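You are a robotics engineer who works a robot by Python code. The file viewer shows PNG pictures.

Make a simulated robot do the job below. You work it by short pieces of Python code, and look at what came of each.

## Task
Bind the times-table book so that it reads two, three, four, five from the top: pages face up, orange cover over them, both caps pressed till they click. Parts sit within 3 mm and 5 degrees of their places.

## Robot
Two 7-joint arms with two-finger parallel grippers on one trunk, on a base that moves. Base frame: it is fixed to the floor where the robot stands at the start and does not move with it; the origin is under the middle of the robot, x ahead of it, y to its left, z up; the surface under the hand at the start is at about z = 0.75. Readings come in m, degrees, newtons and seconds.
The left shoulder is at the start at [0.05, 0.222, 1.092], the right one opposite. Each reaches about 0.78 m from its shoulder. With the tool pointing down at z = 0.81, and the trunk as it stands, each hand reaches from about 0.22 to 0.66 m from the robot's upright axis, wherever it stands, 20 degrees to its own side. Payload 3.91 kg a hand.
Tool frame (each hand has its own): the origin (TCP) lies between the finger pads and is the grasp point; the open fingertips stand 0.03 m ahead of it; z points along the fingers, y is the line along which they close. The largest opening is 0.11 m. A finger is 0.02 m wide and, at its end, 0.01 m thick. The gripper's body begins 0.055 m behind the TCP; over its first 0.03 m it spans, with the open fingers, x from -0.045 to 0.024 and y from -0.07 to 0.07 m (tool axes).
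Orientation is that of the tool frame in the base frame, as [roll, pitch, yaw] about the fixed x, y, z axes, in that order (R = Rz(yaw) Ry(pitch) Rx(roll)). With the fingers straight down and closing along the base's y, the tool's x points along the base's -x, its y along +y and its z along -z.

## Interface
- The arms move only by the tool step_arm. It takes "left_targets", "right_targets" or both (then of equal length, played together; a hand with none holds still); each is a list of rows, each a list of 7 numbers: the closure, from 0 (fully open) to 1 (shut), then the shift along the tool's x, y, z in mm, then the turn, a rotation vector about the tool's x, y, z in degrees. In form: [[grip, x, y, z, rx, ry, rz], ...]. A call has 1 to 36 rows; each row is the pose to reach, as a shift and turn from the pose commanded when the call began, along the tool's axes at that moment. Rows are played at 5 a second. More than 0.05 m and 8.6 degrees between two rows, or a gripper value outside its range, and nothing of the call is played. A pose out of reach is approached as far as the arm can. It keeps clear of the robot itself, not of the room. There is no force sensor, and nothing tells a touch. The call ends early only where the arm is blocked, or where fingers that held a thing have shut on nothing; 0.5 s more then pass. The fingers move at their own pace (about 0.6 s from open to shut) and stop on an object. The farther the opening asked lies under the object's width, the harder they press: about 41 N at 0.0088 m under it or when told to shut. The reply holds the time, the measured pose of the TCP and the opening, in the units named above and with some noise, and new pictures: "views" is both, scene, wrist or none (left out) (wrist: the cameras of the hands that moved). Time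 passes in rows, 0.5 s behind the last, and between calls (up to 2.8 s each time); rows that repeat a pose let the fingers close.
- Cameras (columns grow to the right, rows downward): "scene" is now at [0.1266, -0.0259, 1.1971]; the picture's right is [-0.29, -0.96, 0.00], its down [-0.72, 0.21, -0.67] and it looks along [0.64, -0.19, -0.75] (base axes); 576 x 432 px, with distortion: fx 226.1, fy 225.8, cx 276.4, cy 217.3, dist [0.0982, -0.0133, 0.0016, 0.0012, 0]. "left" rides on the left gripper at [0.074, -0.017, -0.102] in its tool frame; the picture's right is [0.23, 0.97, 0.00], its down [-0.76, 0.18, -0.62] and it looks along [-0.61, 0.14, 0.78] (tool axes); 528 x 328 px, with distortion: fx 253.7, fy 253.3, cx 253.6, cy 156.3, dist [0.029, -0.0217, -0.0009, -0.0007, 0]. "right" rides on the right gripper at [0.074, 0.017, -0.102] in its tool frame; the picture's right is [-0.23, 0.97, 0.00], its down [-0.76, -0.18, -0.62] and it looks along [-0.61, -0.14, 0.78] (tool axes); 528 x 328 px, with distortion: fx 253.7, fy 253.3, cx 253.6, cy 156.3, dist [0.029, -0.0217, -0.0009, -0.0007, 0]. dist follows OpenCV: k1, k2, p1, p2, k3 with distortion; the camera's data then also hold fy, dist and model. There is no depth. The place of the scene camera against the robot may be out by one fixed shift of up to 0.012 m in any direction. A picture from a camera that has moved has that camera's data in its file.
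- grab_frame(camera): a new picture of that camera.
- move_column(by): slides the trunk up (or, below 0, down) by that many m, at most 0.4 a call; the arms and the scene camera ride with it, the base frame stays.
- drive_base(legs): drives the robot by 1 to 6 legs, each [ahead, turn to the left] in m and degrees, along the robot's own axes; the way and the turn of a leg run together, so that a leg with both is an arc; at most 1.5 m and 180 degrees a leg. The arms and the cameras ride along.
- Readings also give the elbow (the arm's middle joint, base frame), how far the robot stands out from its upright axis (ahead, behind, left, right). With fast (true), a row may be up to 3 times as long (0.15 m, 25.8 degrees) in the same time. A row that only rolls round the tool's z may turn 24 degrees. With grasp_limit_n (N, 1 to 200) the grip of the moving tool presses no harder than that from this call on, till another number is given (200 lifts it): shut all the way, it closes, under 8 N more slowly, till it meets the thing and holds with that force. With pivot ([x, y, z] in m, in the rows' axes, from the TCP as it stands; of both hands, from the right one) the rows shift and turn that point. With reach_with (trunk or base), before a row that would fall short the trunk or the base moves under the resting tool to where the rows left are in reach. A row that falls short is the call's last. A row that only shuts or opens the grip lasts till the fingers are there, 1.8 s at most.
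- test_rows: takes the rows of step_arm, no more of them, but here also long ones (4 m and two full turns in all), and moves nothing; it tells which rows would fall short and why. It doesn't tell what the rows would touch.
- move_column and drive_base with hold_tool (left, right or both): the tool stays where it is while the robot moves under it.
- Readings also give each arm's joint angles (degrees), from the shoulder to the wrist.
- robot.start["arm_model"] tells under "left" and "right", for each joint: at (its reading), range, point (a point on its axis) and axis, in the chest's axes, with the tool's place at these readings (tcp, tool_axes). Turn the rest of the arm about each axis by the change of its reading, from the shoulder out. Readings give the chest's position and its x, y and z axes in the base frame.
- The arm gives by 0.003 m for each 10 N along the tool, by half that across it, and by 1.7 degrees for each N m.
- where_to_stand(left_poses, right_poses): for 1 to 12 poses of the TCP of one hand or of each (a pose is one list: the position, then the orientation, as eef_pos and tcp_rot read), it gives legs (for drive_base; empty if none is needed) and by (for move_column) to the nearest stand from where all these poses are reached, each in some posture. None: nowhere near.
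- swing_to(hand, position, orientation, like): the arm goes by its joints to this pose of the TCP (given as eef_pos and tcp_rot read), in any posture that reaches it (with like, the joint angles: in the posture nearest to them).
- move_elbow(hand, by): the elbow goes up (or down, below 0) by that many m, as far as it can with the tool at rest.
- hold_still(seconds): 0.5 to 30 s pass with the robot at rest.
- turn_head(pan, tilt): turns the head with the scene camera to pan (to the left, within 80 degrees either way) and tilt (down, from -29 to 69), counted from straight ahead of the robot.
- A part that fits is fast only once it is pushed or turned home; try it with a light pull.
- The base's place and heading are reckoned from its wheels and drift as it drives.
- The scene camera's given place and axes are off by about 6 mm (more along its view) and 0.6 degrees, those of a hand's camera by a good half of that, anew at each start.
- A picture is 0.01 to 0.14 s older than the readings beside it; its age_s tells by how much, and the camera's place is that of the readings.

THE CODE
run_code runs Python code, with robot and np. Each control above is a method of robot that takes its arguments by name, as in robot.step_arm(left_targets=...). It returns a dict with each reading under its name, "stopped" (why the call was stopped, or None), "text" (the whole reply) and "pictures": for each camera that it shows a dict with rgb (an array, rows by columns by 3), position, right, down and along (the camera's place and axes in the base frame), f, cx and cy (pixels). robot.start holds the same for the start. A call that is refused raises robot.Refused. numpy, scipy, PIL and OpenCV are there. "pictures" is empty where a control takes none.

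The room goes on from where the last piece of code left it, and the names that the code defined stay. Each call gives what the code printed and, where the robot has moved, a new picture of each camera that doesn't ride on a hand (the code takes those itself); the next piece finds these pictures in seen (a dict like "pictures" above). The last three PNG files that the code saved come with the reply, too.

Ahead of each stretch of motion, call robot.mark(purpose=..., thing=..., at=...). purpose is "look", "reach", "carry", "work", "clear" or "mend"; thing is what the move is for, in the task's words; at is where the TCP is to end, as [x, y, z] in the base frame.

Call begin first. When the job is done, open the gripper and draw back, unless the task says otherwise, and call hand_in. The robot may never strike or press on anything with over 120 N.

Request:
begin()

```text
The code runs in /workdir/runs/start0.
time_s: 0.0
left_eef_pos: [0.4747, 0.1043, 1.0996]
left_tcp_rot: [-180.0, 0.1, -179.9]
left_gripper_width: 0.1099
left_joint angles: [114.7, 23.9, -89.8, 77.4, -69.8, 104.5, -123.7]
left_elbow: [0.3062, 0.3253, 1.2122]
right_eef_pos: [0.3376, -0.2207, 1.0382]
right_tcp_rot: [-179.9, 0.0, 179.9]
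right_gripper_width: 0.1102
right_joint angles: [89.4, 55.5, -59.6, 122.2, -73.3, 115.2, -109.6]
right_elbow: [0.2342, -0.4592, 1.1017]
trunk travel left (down, up): [-0.334, 0.148]
robot x, y, heading: [-0.0003, -0.0007, -0.0]
stands out: [0.522, 0.293, 0.386, 0.527]
chest position: [-0.0004, -0.0004, 1.0926]
chest axes: [[1.0, 0.0, 0.0], [0.0, 1.0, 0.0], [0.0, 0.0, 1.0]]
head pan, tilt: [-16.6, 48.3]
at 0 s; pictures: scene
```

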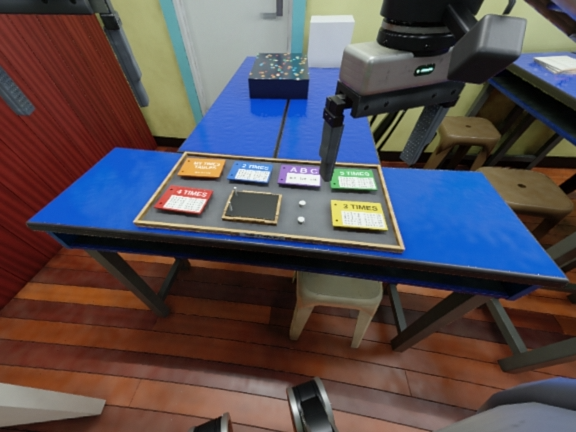

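```python
from PIL import Image
import cv2
print(robot.start.keys())
print(robot.start['arm_model'])
P={}
for c in ['scene','left','right']:
    r=robot.grab_frame(camera=c)
    p=r['pictures'][c]; P[c]=p
    print(c,{k:v for k,v in p.items() if k!='rgb'})
def sv(p,name,box=None,s=3):
    im=Image.fromarray(p['rgb'])
    if box: im=im.crop(box)
    im.resize((int(im.width*s),int(im.height*s)),Image.BICUBIC).save(name)
sv(P['scene'],'s.png',(120,135,420,265),5)
sv(P['left'],'l.png',None,2.5)
sv(P['right'],'r.png',None,2.5)
```

```text
dict_keys(['stopped', 'text', 'time_s', 'left_eef_pos', 'left_tcp_rot', 'left_gripper_width', 'left_joint angles', 'left_elbow', 'right_eef_pos', 'right_tcp_rot', 'right_gripper_width', 'right_joint angles', 'right_elbow', 'trunk travel left (down, up)', 'robot x, y, heading', 'stands out', 'chest position', 'chest axes', 'head pan, tilt', 'pictures', 'arm_model'])
{'left': {'at': [114.69, 23.86, -89.82, 77.43, -69.77, 104.49, -123.74], 'range': [[-66.0, 170.0], [-23.0, 147.0], [-147.0, 147.0], [2.0, 144.0], [-164.0, 164.0], [-115.0, 115.0], [-172.0, 172.0]], 'point': [[0.05, 0.1578, 0.0], [0.05, 0.2222, 0.0], [0.1242, 0.2584, 0.0341], [0.3046, 0.3243, 0.1171], [0.3689, 0.262, 0.1469], [0.4743, 0.1045, 0.196], [0.4743, 0.1045, 0.141]], 'axis': [[0.0, -1.0, 0.0], [-0.4176, 0.0, 0.9086], [-0.831, -0.4045, -0.3819], [0.4188, -0.0028, -0.9081], [-0.5383, 0.8046, -0.2508], [0.831, 0.5562, 0.0007], [-0.0009, 0.0001, 1.0]], 'slides': [False, False, False, False, False, False, False], 'tcp': [0.4745, 0.1045, 0.006], 'tool_axes': [[-1.0, -0.0009, -0.0009], [-0.0009, 1.0, -0.0001], [0.0009, -0.0001, -1.0]]}, 'right': {'at': [89.36, 55.54, -59.56, 122.23, -73.25, 115.16, -109.62], 'range': [[-66.0, 170.0], [-23.0, 147.0], [-147.0, 147.0], [2.0, 144.0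], [-164.0, 164.0], [-115.0, 115.0], [-172.0, 172.0]], 'point': [[0.05, -0.1578, 0.0], [0.05, -0.2222, 0.0], [0.1005, -0.2959, -0.0006], [0.2327, -0.4579, 0.0081], [0.278, -0.388, 0.0525], [0.3376, -0.2211, 0.1358], [0.3376, -0.2211, 0.0808]], 'axis': [[0.0, -1.0, 0.0], [-0.0111, 0.0, -0.9999], [0.5658, -0.8245, -0.0063], [-0.4081, -0.2867, 0.8667], [0.3042, 0.8524, 0.4252], [-0.9418, 0.3361, 0.0002], [-0.0001, 0.0001, -1.0]], 'slides': [False, False, False, False, False, False, False], 'tcp': [0.3375, -0.2211, -0.0542], 'tool_axes': [[-1.0, 0.0004, 0.0001], [0.0004, 1.0, 0.0001], [-0.0001, 0.0001, -1.0]]}}
scene {'position': array([ 0.1266, -0.0259,  1.1971]), 'right': array([-0.2855, -0.9584,  0.    ]), 'down': array([-0.7154,  0.2131, -0.6655]), 'along': array([ 0.6377, -0.19  , -0.7464]), 'f': 226.1, 'cx': 276.4, 'cy': 217.3, 'fy': 225.8, 'dist': array([ 0.0982, -0.0133,  0.0016,  0.0012,  0.    ]), 'model': 'radial', 'age_s': 0.043}
left {'position': array([0.3993, 0.086 , 1.2012]), 'right': array([-2.270e-01,  9.739e-01, -7.000e-04]), 'down': array([0.762 , 0.1781, 0.6227]), 'along': array([ 0.6065,  0.1408, -0.7825]), 'f': 253.7, 'cx': 253.6, 'cy': 156.3, 'fy': 253.3, 'dist': array([ 0.029 , -0.0217, -0.0009, -0.0007,  0.    ]), 'model': 'radial', 'age_s': 0.044}
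right {'position': array([ 0.2645, -0.2034,  1.1409]), 'right': array([2.272e-01, 9.739e-01, 6.000e-04]), 'down': array([ 0.7609, -0.1779,  0.624 ]), 'along': array([ 0.6079, -0.1413, -0.7814]), 'f': 253.7, 'cx': 253.6, 'cy': 156.3, 'fy': 253.3, 'dist': array([ 0.029 , -0.0217, -0.0009, -0.0007,  0.    ]), 'model': 'radial', 'age_s': 0.015}
at 0 s; pictures: s.png, l.png, r.png
```

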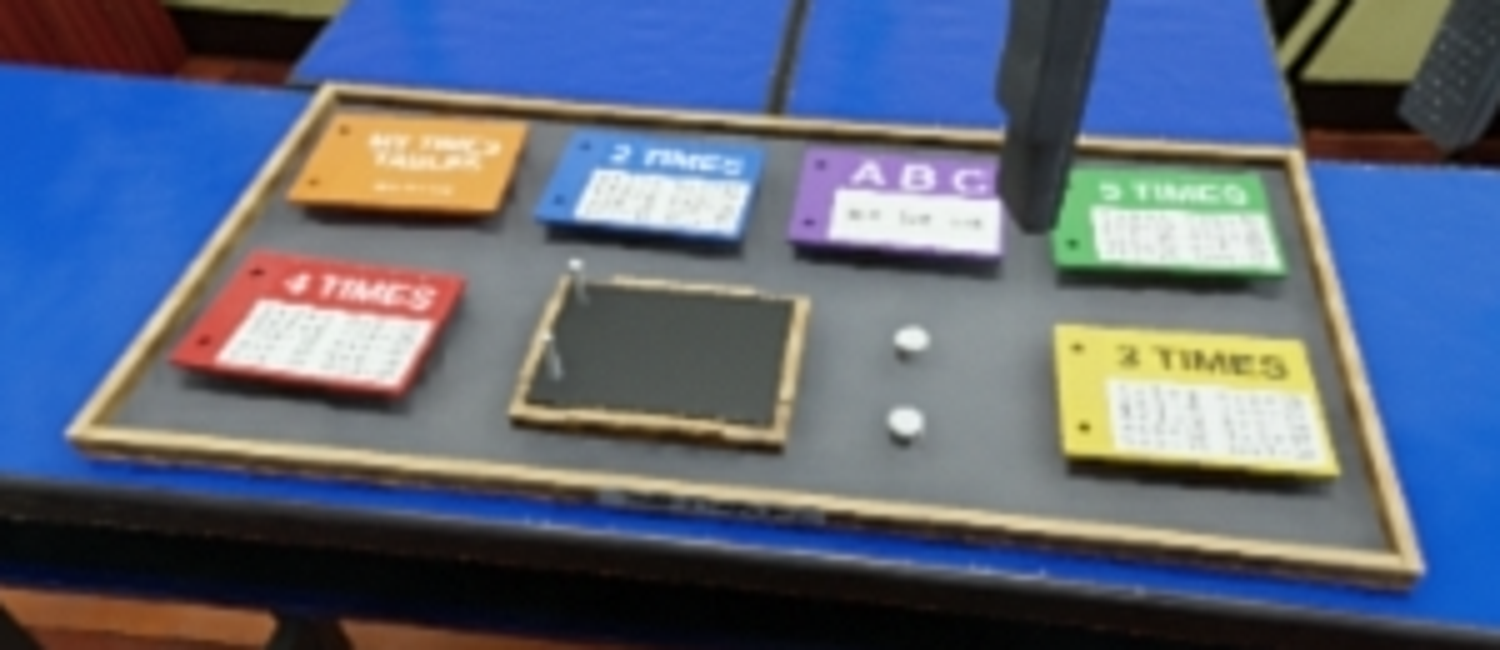

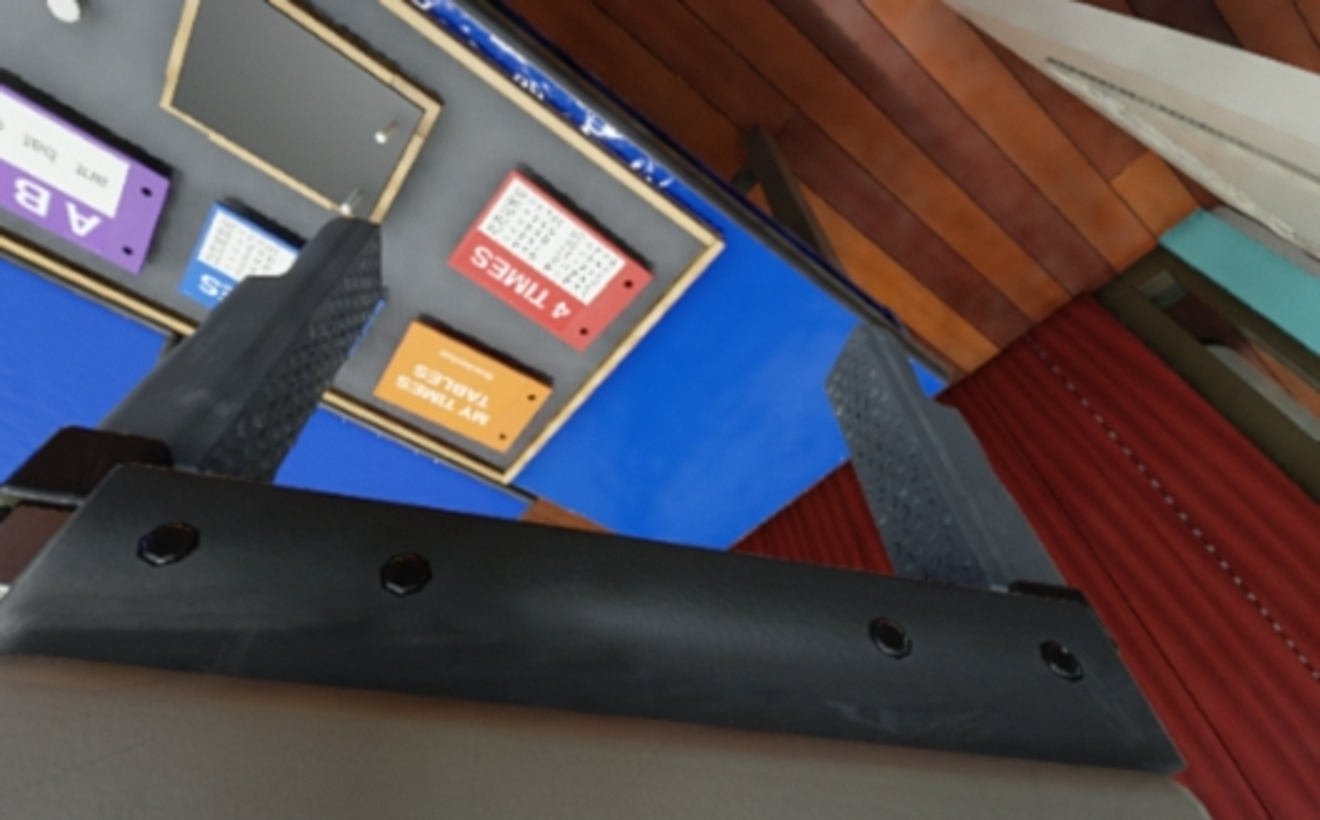

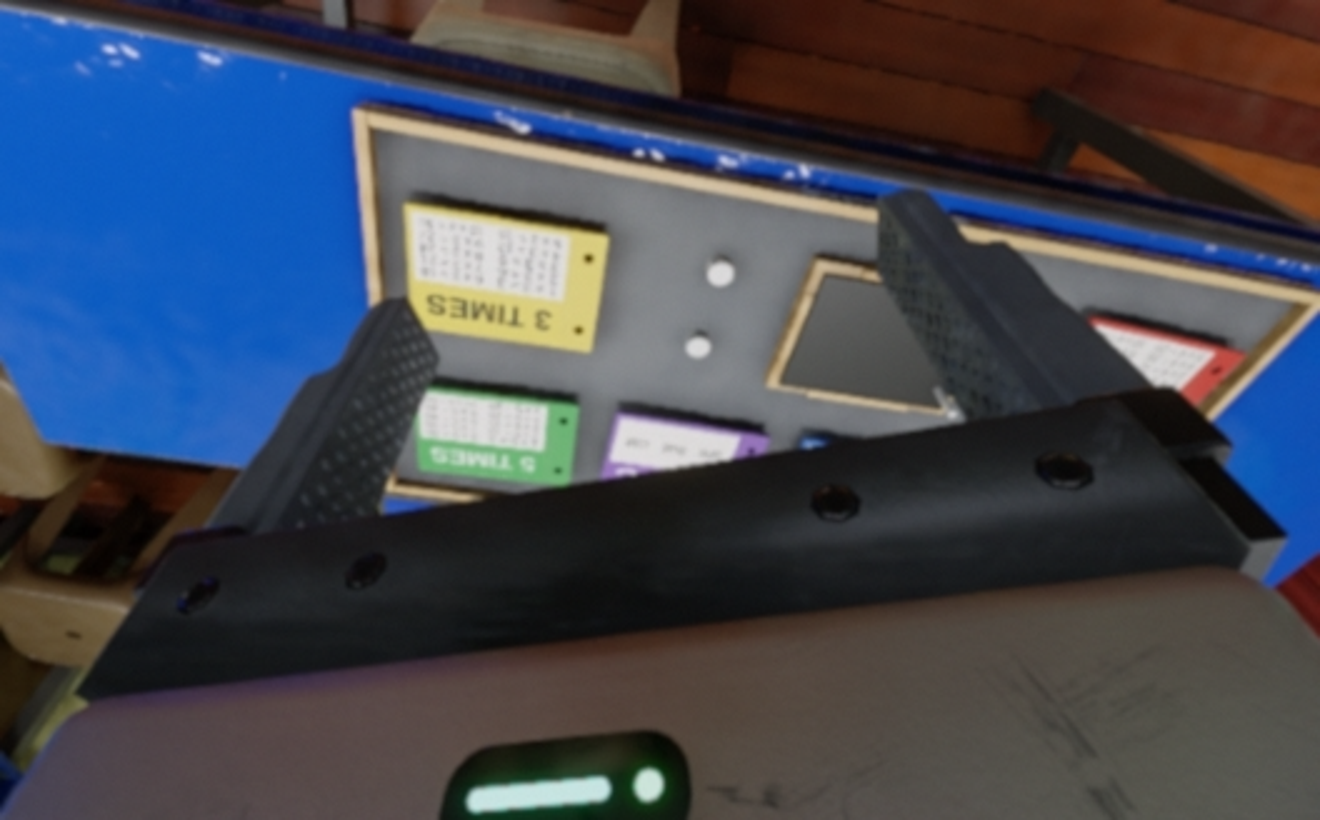

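```python
from scipy.spatial.transform import Rotation as Ro
from scipy.optimize import least_squares
from PIL import ImageDraw
def Kd(p): return np.array([[p['f'],0,p['cx']],[0,p['fy'],p['cy']],[0,0,1.]]),np.array(p['dist'],float)
def Rc(p):
    R=np.array([p['right'],p['down'],p['along']],float)
    u,s,vt=np.linalg.svd(R); return u@vt
def proj(p,X):
    X=np.atleast_2d(np.array(X,float)); c=(X-p['position'])@Rc(p).T
    x=c[:,0]/c[:,2]; y=c[:,1]/c[:,2]; k1,k2,p1,p2,k3=p['dist']; r2=x*x+y*y
    rad=1+k1*r2+k2*r2*r2+k3*r2**3
    xd=x*rad+2*p1*x*y+p2*(r2+2*x*x); yd=y*rad+p1*(r2+2*y*y)+2*p2*x*y
    return np.stack([p['f']*xd+p['cx'],p['fy']*yd+p['cy']],1)
def ray(p,uv):
    K,d=Kd(p); uv=np.atleast_2d(np.array(uv,float))
    n=cv2.undistortPointsIter(uv.reshape(-1,1,2),K,d,None,None,(cv2.TERM_CRITERIA_COUNT|cv2.TERM_CRITERIA_EPS,50,1e-9)).reshape(-1,2)
    v=np.c_[n,np.ones(len(n))]@Rc(p); return v/np.linalg.norm(v,axis=1,keepdims=True)
def onz(p,uv,z):
    v=ray(p,uv); t=(z-p['position'][2])/v[:,2]; return p['position']+v*t[:,None]
def tri(obs):
    A=np.zeros((3,3));b=np.zeros(3)
    for p,uv in obs:
        v=ray(p,uv)[0]; M=np.eye(3)-np.outer(v,v); A+=M; b+=M@p['position']
    X=np.linalg.solve(A,b)
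    return X,[np.round(proj(p,X)[0]-uv,1) for p,uv in obs]
def grab(c,n=6):
    ps=[robot.grab_frame(camera=c)['pictures'][c] for i in range(n)]
    p=dict(ps[0]); p['rgbf']=np.mean([q['rgb'].astype(np.float32) for q in ps],0); p['rgb']=p['rgbf'].round().astype(np.uint8)
    for k in ['position','right','down','along']: p[k]=np.mean([q[k] for q in ps],0)
    return p
def ortho(p,x0,x1,y0,y1,z,res=0.0005,name=None,grid=0.05):
    xs=np.arange(x1,x0,-res); ys=np.arange(y1,y0,-res)
    Y,X=np.meshgrid(ys,xs)
    pts=np.c_[X.ravel(),Y.ravel(),np.full(X.size,z)]
    uv=proj(p,pts)
    c=(pts-p['position'])@Rc(p).T
    bad=(c[:,2]<=0)|((c[:,0]**2+c[:,1]**2)/c[:,2]**2>3)
    uv[bad]=-10
    uv=uv.astype(np.float32).reshape(X.shape+(2,))
    im=cv2.remap(p['rgb'],uv[...,0],uv[...,1],cv2.INTER_CUBIC)
    if name:
        I=Image.fromarray(im); d=ImageDraw.Draw(I,'RGBA')
        if grid:
            for x in np.arange(np.ceil(x0/grid)*grid,x1,grid):
                r=(x1-x)/res; d.line([(0,r),(I.width,r)],fill=(255,255,255,70)); d.text((2,r),'%.3f'%x,fill=(255,255,0))
            for y in np.arange(np.ceil(y0/grid)*grid,y1,grid):
                c=(y1-y)/res; d.line([(c,0),(c,I.height)],fill=(255,255,255,70)); d.text((c+2,2),'%.3f'%y,fill=(255,255,0))
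        I.save(name)
    return im
np.set_printoptions(precision=4,suppress=True,linewidth=150)
P0={c:grab(c,8) for c in ['scene','left','right']}
for c in P0: ortho(P0[c],0.28,0.78,-0.48,0.32,0.77,0.0005,'o_%s.png'%c)
```

```text
at 0 s; pictures: o_scene.png, o_left.png, o_right.png
```

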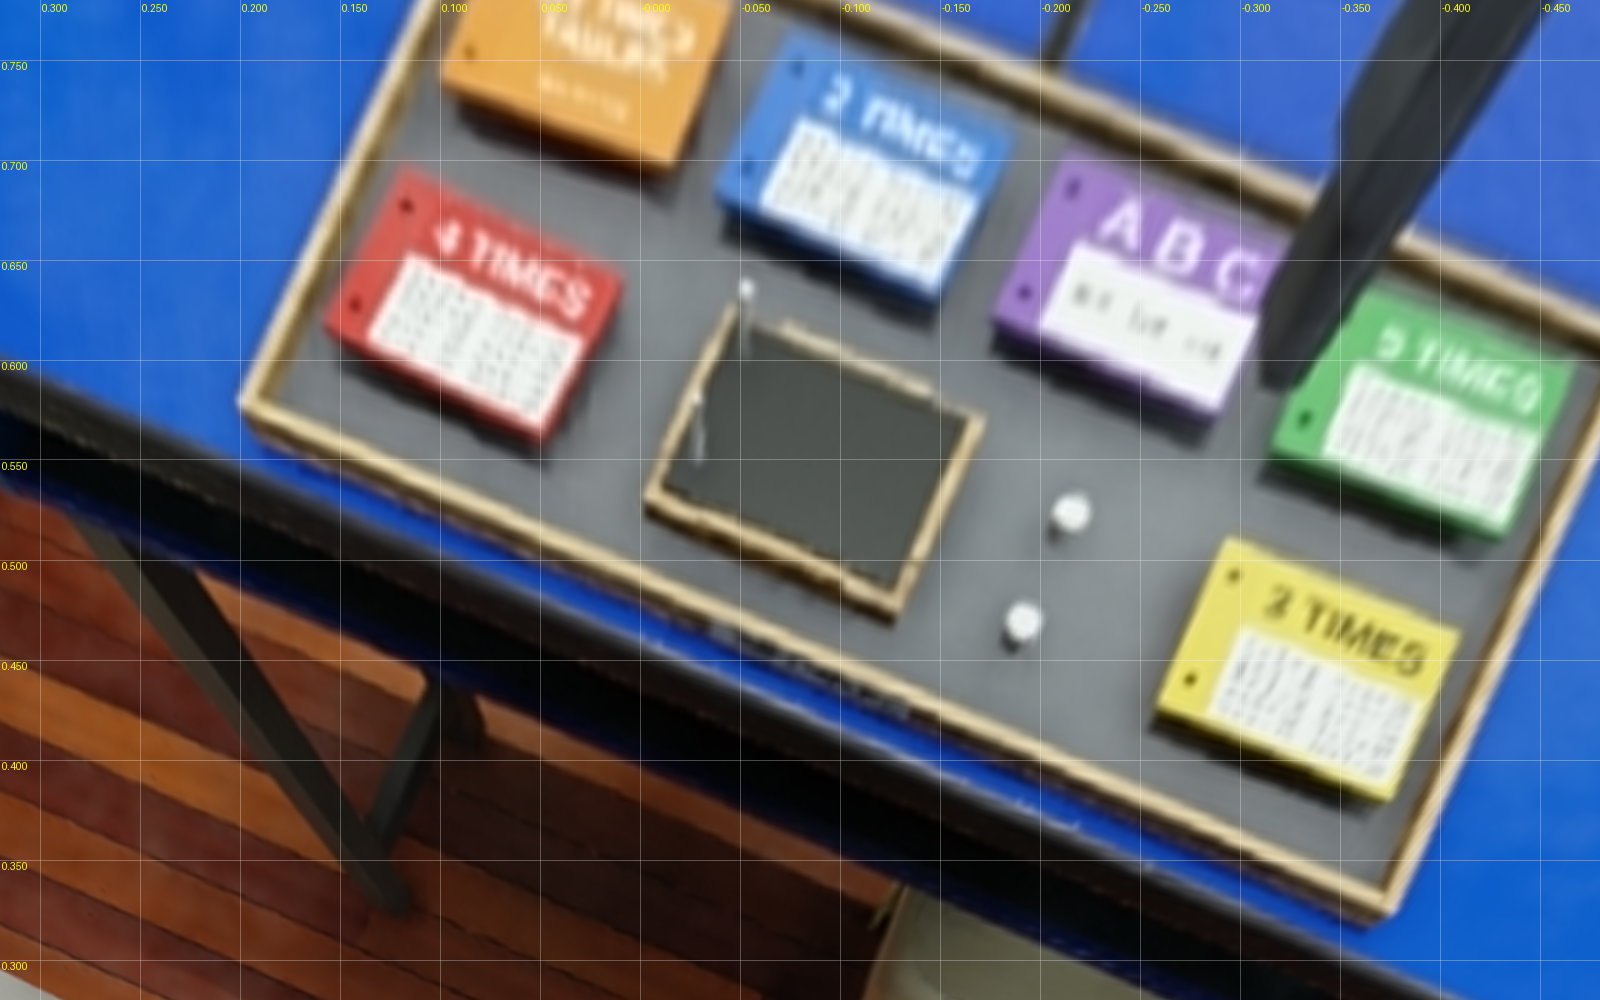

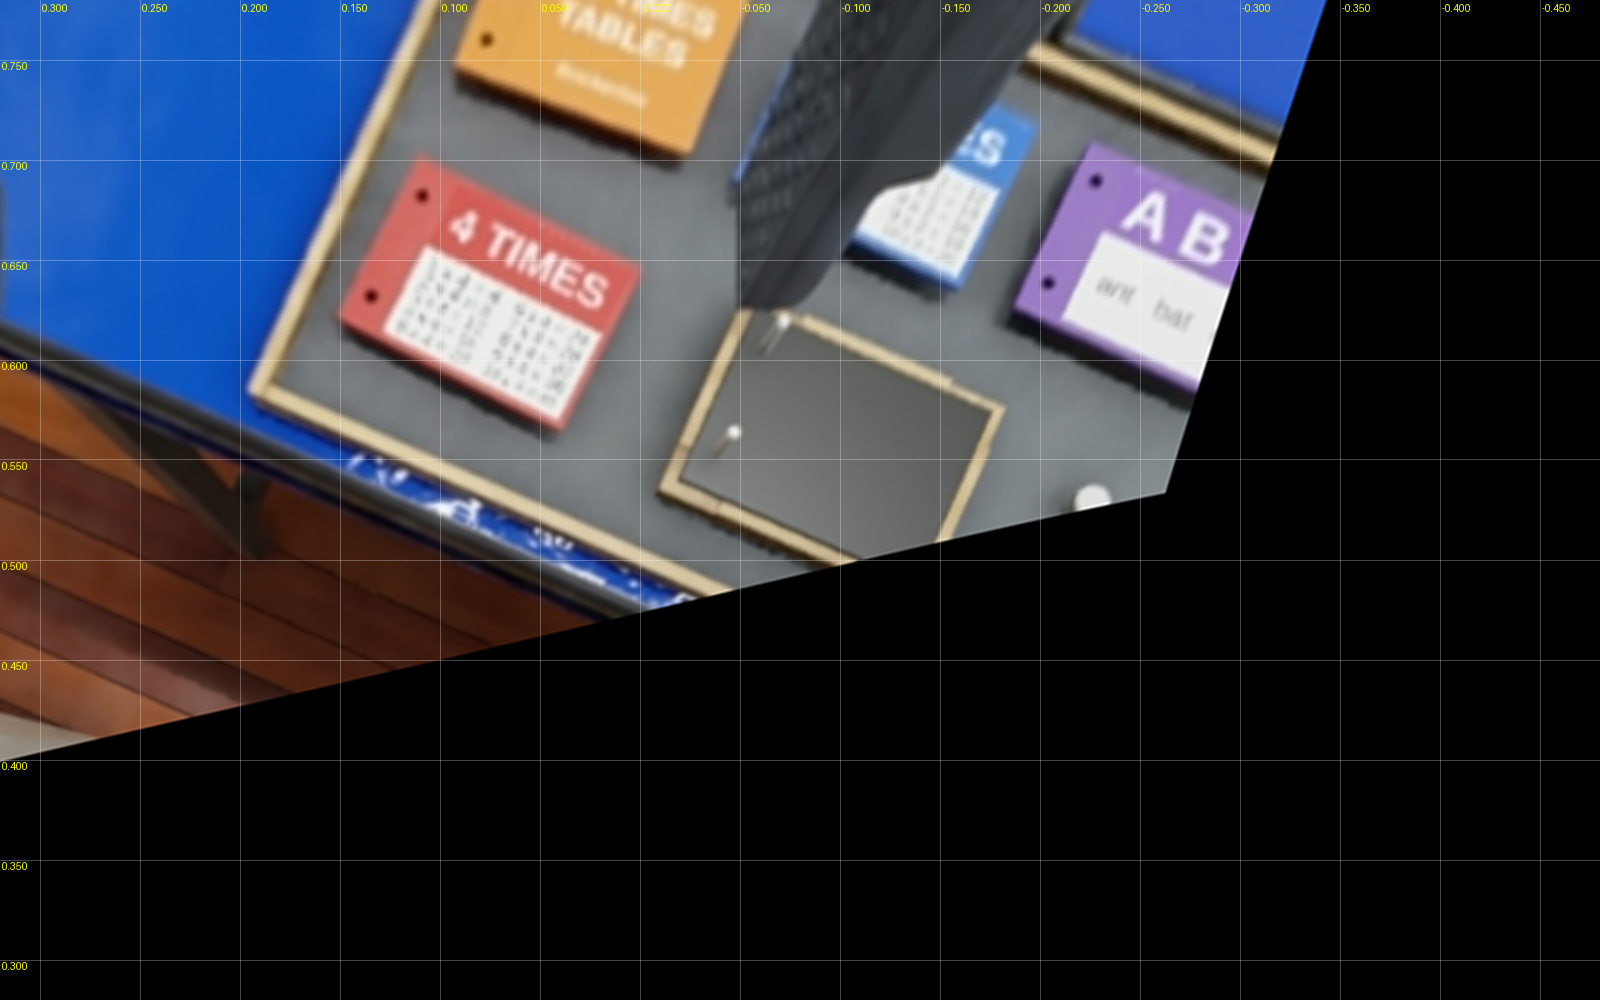

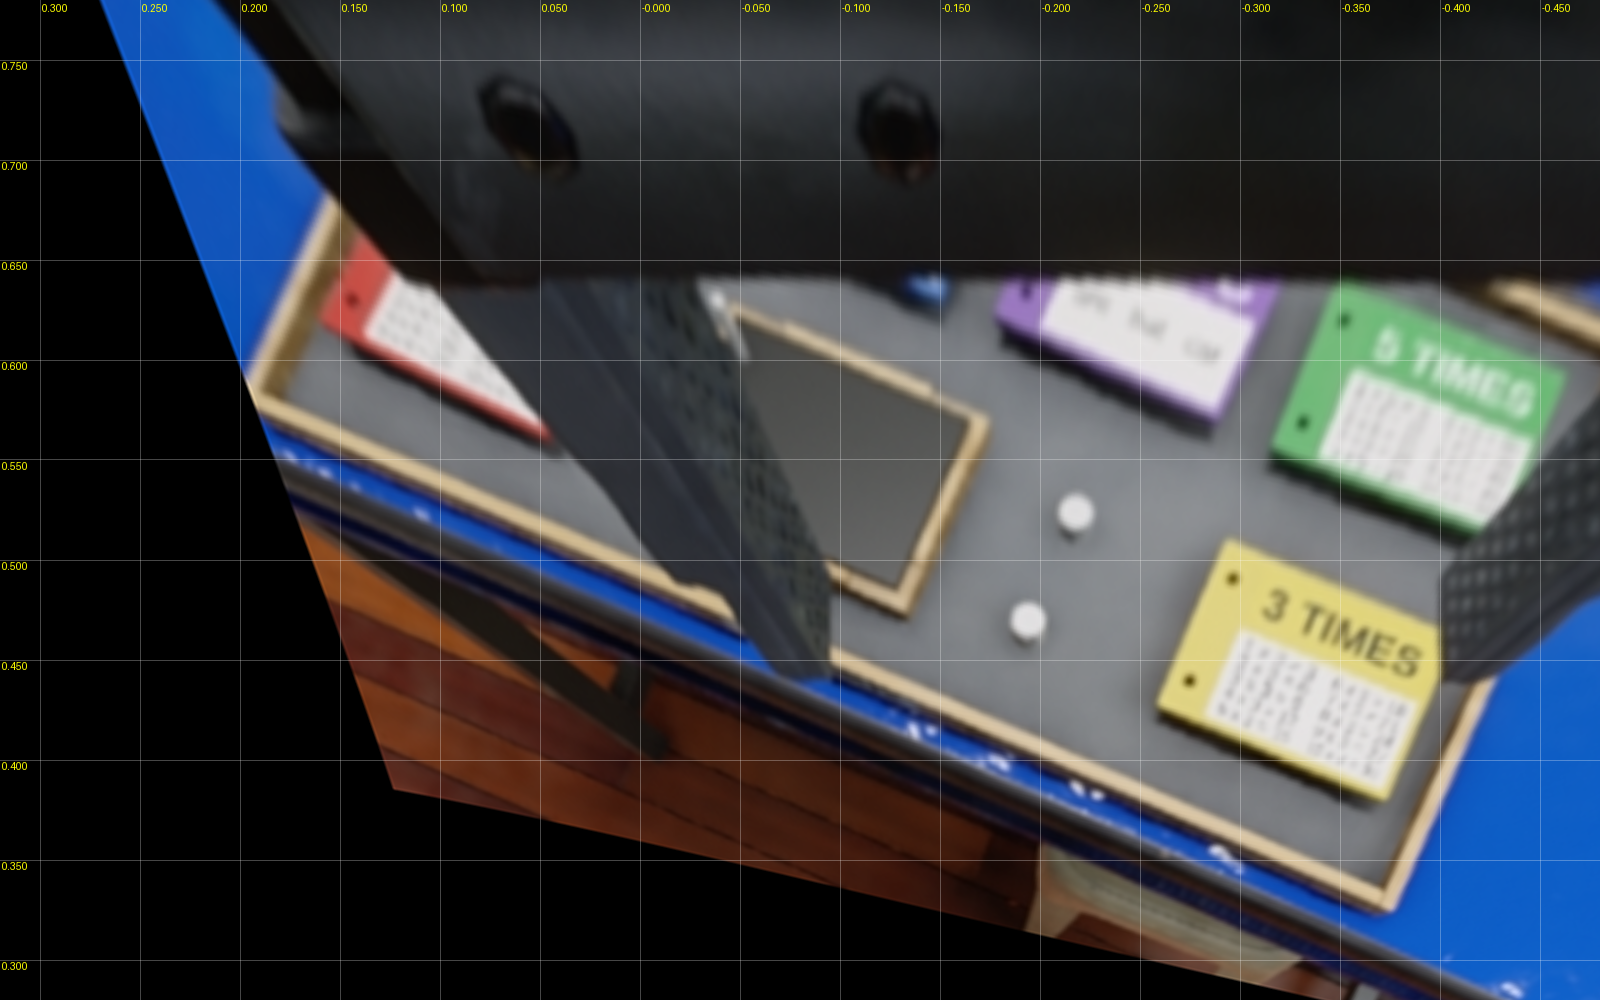

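```python
S=P0['scene']
print('stool feet',onz(S,[(293,338),(355,346)],0))
print('stool top',onz(S,[(297,291),(381,299)],0.28),onz(S,[(297,291),(381,299)],0.45))
print('table feet',onz(S,[(163,315),(395,349),(187,265)],0))
print('wheels',onz(S,[(308,380),(215,418)],0.1),onz(S,[(308,380),(215,418)],0.2))
print('table corners',onz(S,[(27,224),(570,283),(113,149),(480,170)],0.75))
def o2uv(p,c,r,x1=0.78,y1=0.32,z=0.77,res=0.0005): return proj(p,[x1-r*res,y1-c*res,z])[0]
L,R=P0['left'],P0['right']
for n,o in dict(redhole=[(S,355,303),(L,371,296),(R,352,300)],purhole=[(S,1024,292),(L,1048,283),(R,1026,290)],cap=[(S,1071,512),(L,1093,502),(R,1076,512)],post=[(S,746,288),(L,784,321),(R,716,299)],frame=[(S,984,417),(L,1005,407),(R,988,417)],tray=[(S,238,403),(L,247,392),(R,243,398)],yh=[(S,1190,679),(R,1189,680)]).items():
    print(n,tri([(p,o2uv(p,c,r)) for p,c,r in o]))
sv(S,'s.png',None,2.5)
```

```text
stool feet [[ 0.3959 -0.1875  0.    ]
 [ 0.2895 -0.4497  0.    ]]
stool top [[ 0.4907 -0.2239  0.28  ]
 [ 0.3697 -0.5358  0.28  ]] [[ 0.4232 -0.1872  0.45  ]
 [ 0.3247 -0.4413  0.45  ]]
table feet [[ 0.6858  0.3978  0.    ]
 [ 0.2342 -0.6155  0.    ]
 [ 0.9395  0.2807  0.    ]]
wheels [[ 0.2252 -0.1817  0.1   ]
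 [ 0.2248  0.1695  0.1   ]] [[ 0.2163 -0.1675  0.2   ]
 [ 0.2159  0.1517  0.2   ]]
table corners [[ 0.6593  0.4371  0.75  ]
 [ 0.1855 -0.6336  0.75  ]
 [ 0.9676  0.3048  0.75  ]
 [ 0.5179 -0.7816  0.75  ]]
redhole (array([0.6255, 0.1378, 0.7755]), [array([ 1.1, -1.1]), array([ 2.4, -1.2]), array([-0.8,  0.5])])
purhole (array([ 0.6307, -0.1936,  0.7764]), [array([ 0.9, -1.1]), array([ 3.3, -1.6]), array([-0.1,  0.8])])
cap (array([ 0.5246, -0.2185,  0.7726]), [array([ 1. , -1.1]), array([ 3.8, -1.8]), array([-0.1,  1.2])])
post (array([ 0.5974, -0.0541,  0.8055]), [array([ 1. , -1.1]), array([ 3.1, -1.6]), array([-0.3,  0.8])])
frame (array([ 0.5713, -0.1747,  0.7733]), [array([ 1., -1.]), array([ 3.4, -1.7]), array([-0.1,  1.1])])
tray (array([0.583 , 0.2001, 0.7676]), [array([ 1.1, -0.8]), array([ 1.9, -0.6]), array([-0.6,  0.1])])
yh (array([ 0.4394, -0.2742,  0.7714]), [array([0., 0.]), array([0., 0.])])
at 0 s; pictures: s.png
```

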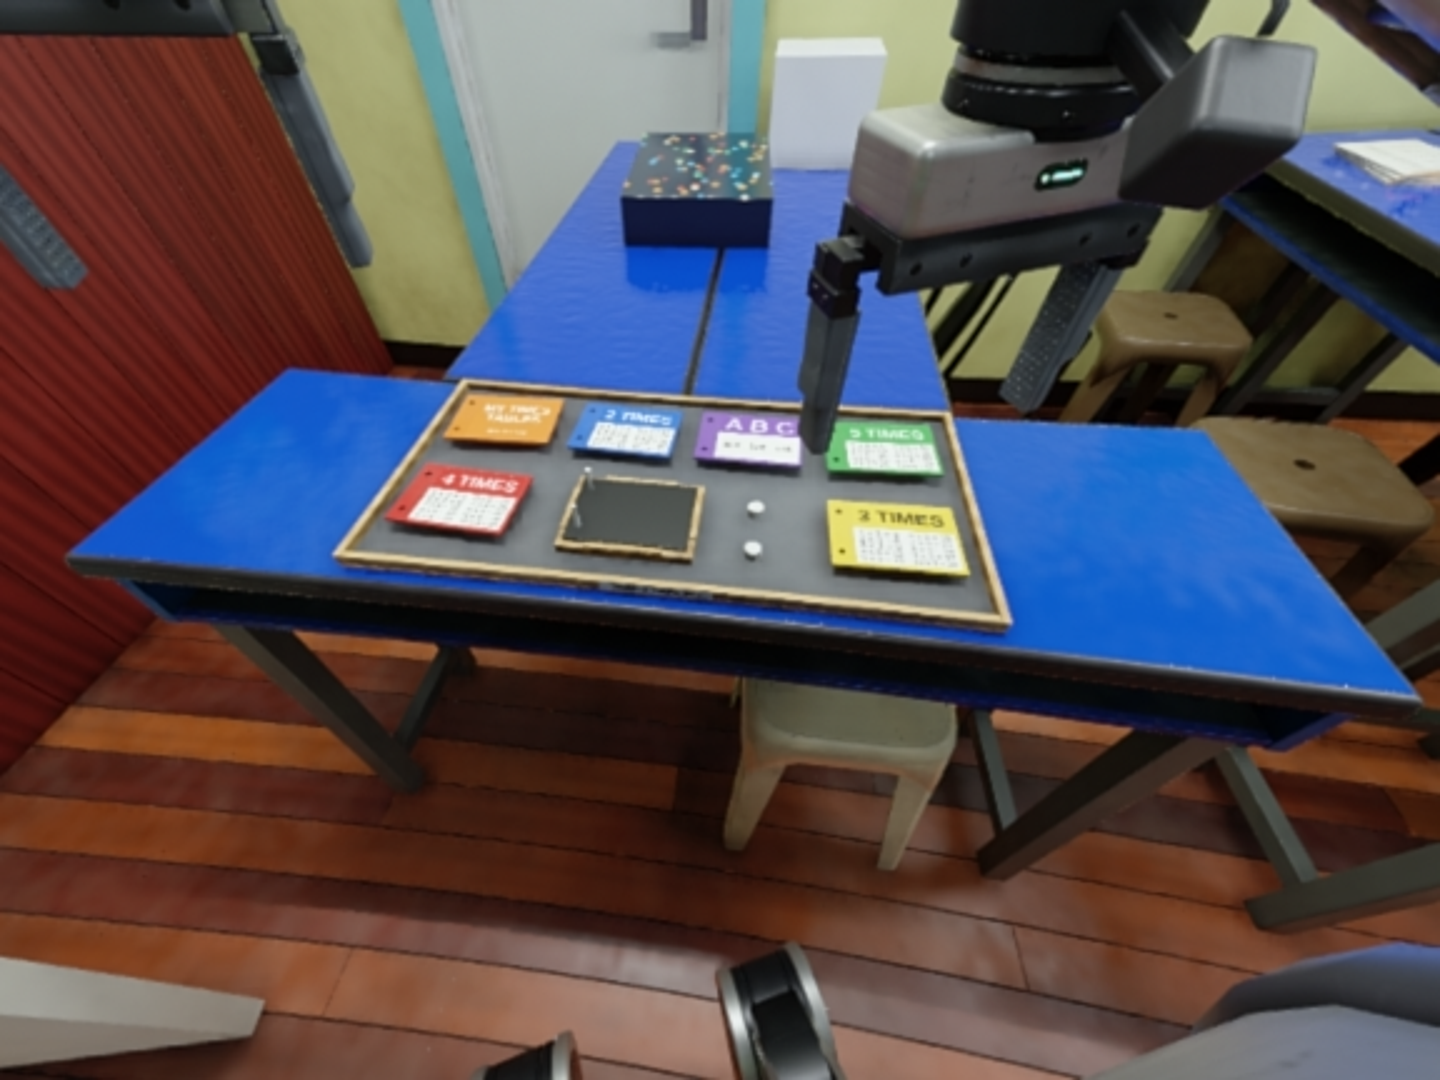

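```python
print('left thing',onz(S,[(105,405)],0))
robot.mark(purpose="reach",thing="the five-times page (stand square to the table)",at=[0.37,-0.35,1.038])
r=robot.drive_base(legs=[[0.09,0],[0.06,-23.5]])
print(r['text'])
robot.mark(purpose="look",thing="the tray with the pages",at=list(map(float,r['right_eef_pos'])))
r=robot.turn_head(pan=8,tilt=54)
print(r['text'])
```

```text
left thing [[0.4059 0.5853 0.    ]]
time_s: 2.6
left_eef_pos: [0.6232, -0.1082, 1.099]
left_tcp_rot: [-180.0, 0.1, 156.2]
left_gripper_width: 0.1099
left_joint angles: [114.7, 23.9, -89.8, 77.3, -69.8, 104.5, -123.8]
left_elbow: [0.557, 0.1602, 1.2103]
right_eef_pos: [0.366, -0.3505, 1.0383]
right_tcp_rot: [-180.0, 0.0, 156.1]
right_gripper_width: 0.1102
right_joint angles: [89.3, 55.5, -59.6, 122.2, -73.3, 115.1, -109.7]
right_elbow: [0.1738, -0.5232, 1.1006]
trunk travel left (down, up): [-0.334, 0.148]
robot x, y, heading: [0.1456, -0.0064, -24.0]
stands out: [0.522, 0.293, 0.386, 0.527]
chest position: [0.1459, -0.0116, 1.0913]
chest axes: [[0.9144, -0.4049, 0.0001], [0.4049, 0.9144, 0.0001], [-0.0001, -0.0001, 1.0]]
head pan, tilt: [-16.6, 48.3]
time_s: 3.9
left_eef_pos: [0.6234, -0.1083, 1.0989]
left_tcp_rot: [-180.0, 0.1, 156.2]
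left_gripper_width: 0.1099
left_joint angles: [114.7, 23.9, -89.8, 77.3, -69.8, 104.5, -123.8]
left_elbow: [0.5548, 0.1652, 1.2106]
right_eef_pos: [0.366, -0.3506, 1.0384]
right_tcp_rot: [-180.0, 0.0, 156.1]
right_gripper_width: 0.1102
right_joint angles: [89.3, 55.5, -59.6, 122.2, -73.3, 115.1, -109.7]
right_elbow: [0.1738, -0.5232, 1.1006]
trunk travel left (down, up): [-0.334, 0.148]
robot x, y, heading: [0.1458, -0.0064, -24.0]
stands out: [0.522, 0.293, 0.386, 0.527]
chest position: [0.1462, -0.0116, 1.0913]
chest axes: [[0.9142, -0.4052, 0.0], [0.4052, 0.9142, 0.0], [0.0, 0.0, 1.0]]
head pan, tilt: [8.0, 54.1]
at 4 s; pictures: scene
```

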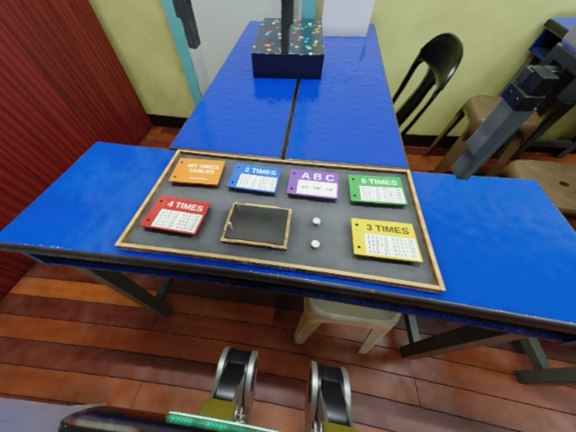

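```python
TH=-23.5
RT=Ro.from_euler('z',TH,degrees=True).as_matrix()  # table->base
def toB(p): return [float(x) for x in RT@np.array(p,float)]
def tool(r,h): return RT.T@np.array(r[h+'_eef_pos']), RT.T@Ro.from_euler('xyz',r[h+'_tcp_rot'],degrees=True).as_matrix()
def grab(c,n=8):
    rs=[robot.grab_frame(camera=c) for i in range(n)]
    ps=[r['pictures'][c] for r in rs]
    p=dict(ps[0]); p['rgbf']=np.mean([q['rgb'].astype(np.float32) for q in ps],0); p['rgb']=p['rgbf'].round().astype(np.uint8)
    for k in ['position','right','down','along']: p[k]=RT.T@np.mean([q[k] for q in ps],0)
    p['cam']=c; p['sd']=np.std([q['position'] for q in ps],0); p['r']=rs[0]
    return p
P1={c:grab(c,8) for c in ['scene','left','right']}
print(P1['left']['r'].keys(),P1['left']['r']['text'],P1['left']['sd'])
for c in P1: ortho(P1[c],0.40,0.80,-0.26,0.46,0.772,0.0005,'o_%s.png'%c)
last=r
```

```text
dict_keys(['stopped', 'text', 'taken', 'pictures']) taken [0. 0. 0.]
at 4 s; pictures: o_scene.png, o_left.png, o_right.png
```

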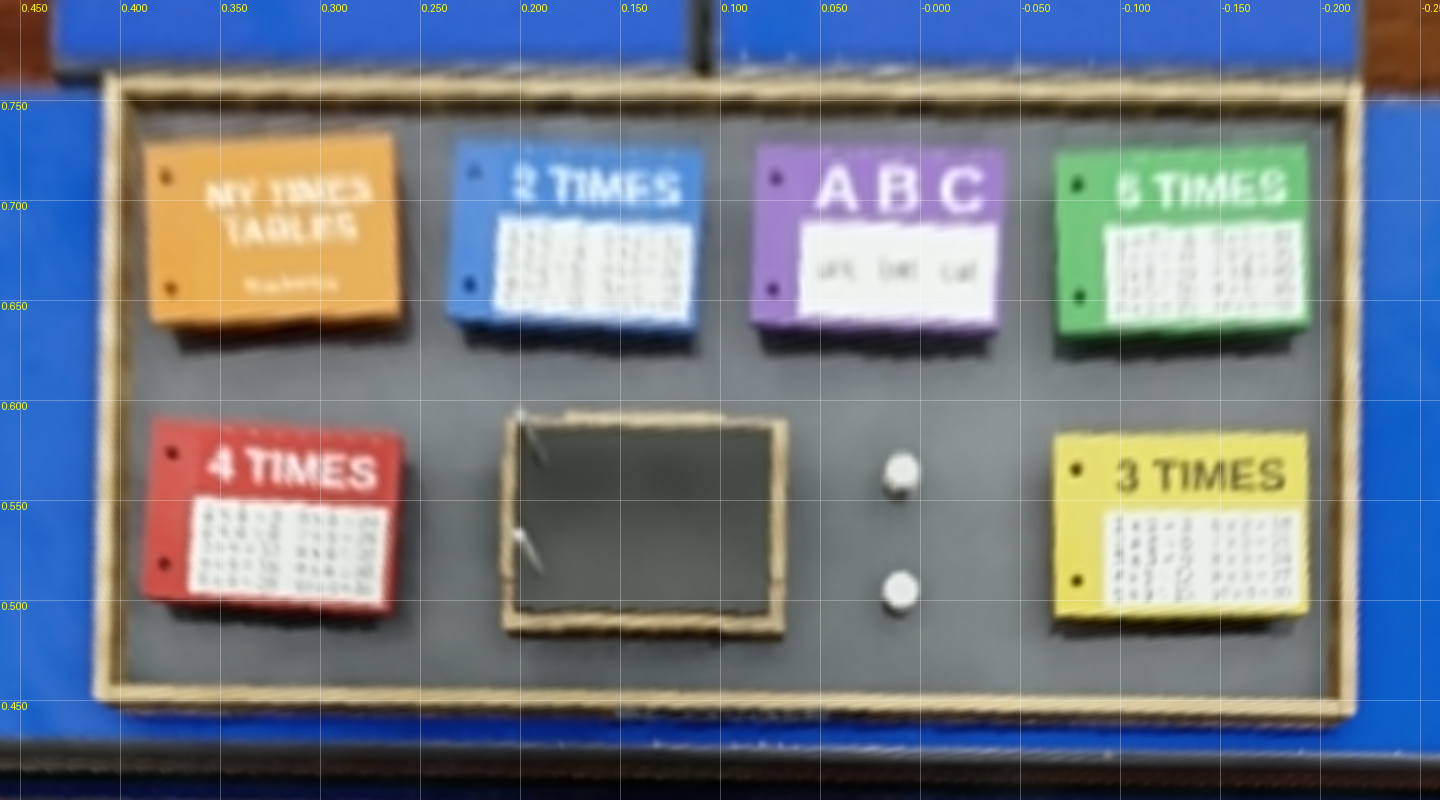

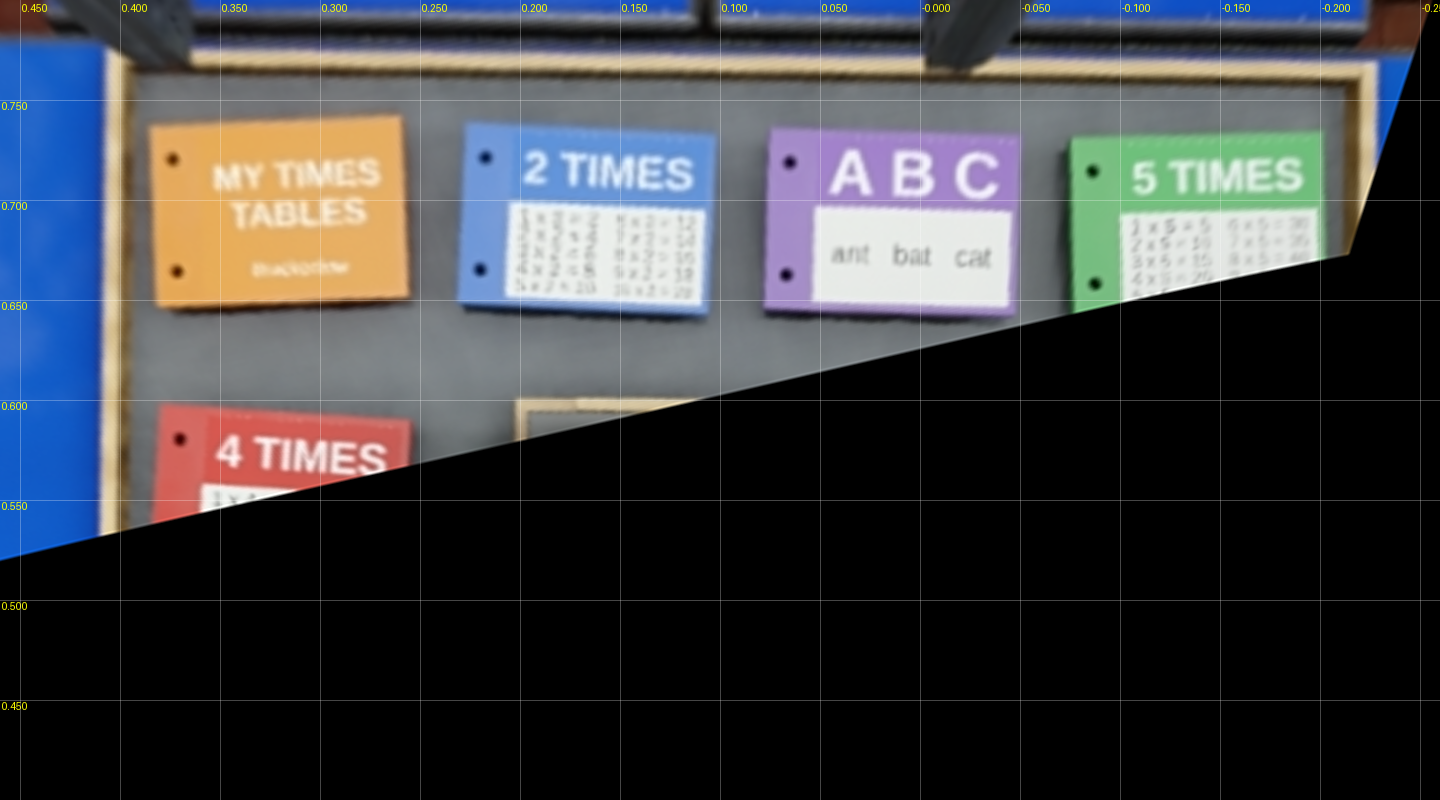

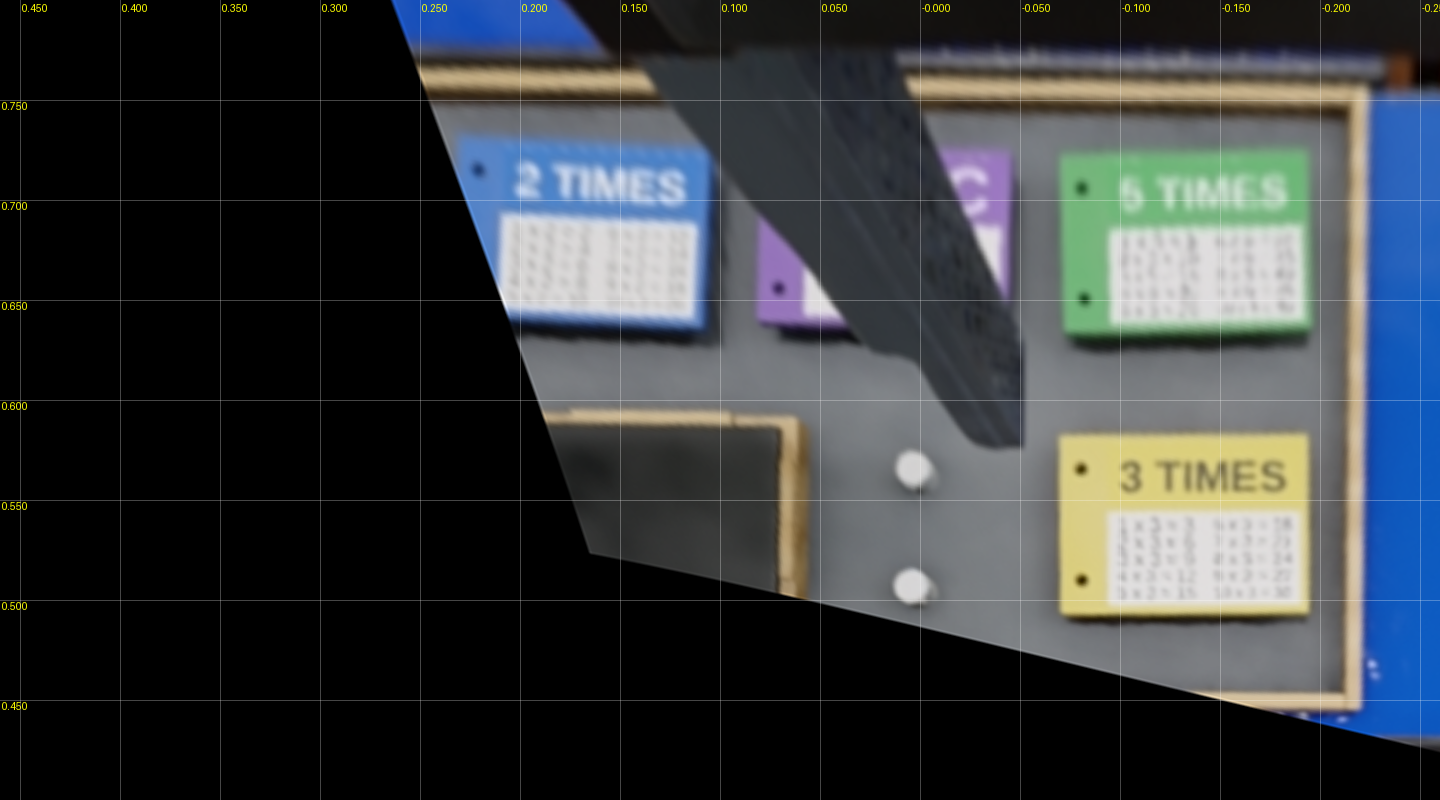

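```python
from scipy.interpolate import PchipInterpolator
from scipy.spatial.transform import Slerp
def Rt(yaw):  # tool down, tool x at this heading in the table frame
    a=np.radians(yaw); x=np.array([np.cos(a),np.sin(a),0]); z=np.array([0,0,-1.]); return np.c_[x,np.cross(z,x),z]
G={'left':0.,'right':0.}
def rows(h,wps,Rend=None,g=None,n=None,speed=0.16,start=None,rot_done=1.0):
    p0,R0=start if start is not None else tool(last,h)
    if Rend is None: Rend=R0
    if g is None: g=G[h]
    pts=np.array([p0]+[np.array(w,float) for w in wps])
    d=np.r_[0,np.cumsum(np.maximum(np.linalg.norm(np.diff(pts,axis=0),axis=1),1e-6))]
    f=PchipInterpolator(d/d[-1],pts)
    rv=Ro.from_matrix(R0.T@Rend).as_rotvec(degrees=True)
    if n is None: n=int(max(2,np.ceil(d[-1]/speed*5),np.ceil(np.linalg.norm(rv)/rot_done/5.8)))
    out=[]
    for i in range(1,n+1):
        t=i/n; s=0.25*t+0.75*(3*t*t-2*t**3)
        out.append([float(G[h]+(g-G[h])*t)]+[float(x) for x in R0.T@(f(s)-p0)*1000]+[float(x) for x in rv*min(1,s/rot_done)])
    return out
LOG=[]
def show(r):
    for h in ['left','right']:
        p,R=tool(r,h); print(h,p,'yaw %.2f'%np.degrees(np.arctan2(R[1,0],R[0,0])),'z',R[:,2],'w',r[h+'_gripper_width'],r[h+'_joint angles'])
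    print('t',r['time_s'],'stopped',r['stopped'],'chest',r['chest position'],r['robot x, y, heading'])
def go(left=None,right=None,**k):
    global last
    a={}
    if left is not None and right is not None:
        n=max(len(left),len(right)); left=left+[left[-1]]*(n-len(left)); right=right+[right[-1]]*(n-len(right))
    if left is not None: a['left_targets']=left
    if right is not None: a['right_targets']=right
    r=robot.step_arm(**a,**k); last=r; LOG.append(r)
    if left is not None: G['left']=left[-1][0]
    if right is not None: G['right']=right[-1][0]
    show(r); return r
def row1(h,p,R,g=0):
    p0,R0=tool(last,h); return [g]+[float(x) for x in R0.T@(np.array(p)-p0)*1000]+[float(x) for x in Ro.from_matrix(R0.T@R).as_rotvec(degrees=True)]
print(robot.test_rows(right_targets=[row1('right',p,Rt(90)) for p in [(0.68,-0.132,0.88),(0.68,-0.132,0.795),(0.68,-0.132,0.85),(0.543,0.135,0.85),(0.543,0.135,0.80),(0.543,0.135,0.85),(0.54,-0.132,0.85),(0.54,-0.132,0.795),(0.505,0.005,0.795),(0.572,0.185,0.85),(0.572,0.185,0.82)]])['text'])
print(robot.test_rows(left_targets=[row1('left',p,Rt(-90)) for p in [(0.55,0.18,0.9),(0.545,0.32,0.86),(0.545,0.32,0.795),(0.543,0.135,0.85),(0.543,0.135,0.80),(0.69,0.17,0.795),(0.69,0.32,0.795)]])['text'])
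```

```text
every row is in reach
every row is in reach
at 4 s; pictures: scene
```

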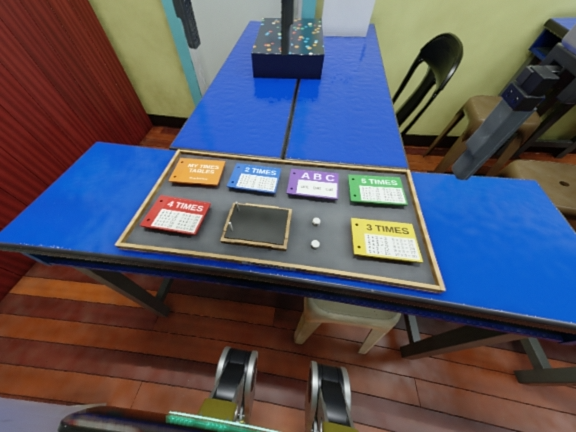

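```python
pr=(0.675,-0.128,0.89); pl=(0.555,0.19,0.90)
robot.mark(purpose="reach",thing="five-times page (right hand) and four-times page (left hand)",at=toB(pr))
r=go(left=rows('left',[pl],Rt(-93),n=16),right=rows('right',[pr],Rt(91.3),n=16))
P2={c:grab(c,8) for c in ['left','right']}
for c in P2: P2[c]['last']=last
sv(P2['left'],'l.png',None,3); sv(P2['right'],'r.png',None,3)
```

```text
left [0.5538 0.1891 0.9004] yaw -92.80 z [ 0.0017 -0.0001 -1.    ] w 0.1099 [103.2, 39.9, -106.5, 109.2, -83.0, 79.2, -25.4]
right [ 0.6768 -0.1279  0.8894] yaw 91.40 z [-0.0001  0.0052 -1.    ] w 0.1102 [85.4, 30.6, -84.8, 74.5, -94.5, 91.5, -48.0]
t 7.6 stopped None chest [0.1459, -0.0107, 1.0916] [0.1458, -0.0064, -24.0]
at 8 s; pictures: scene, l.png, r.png
```

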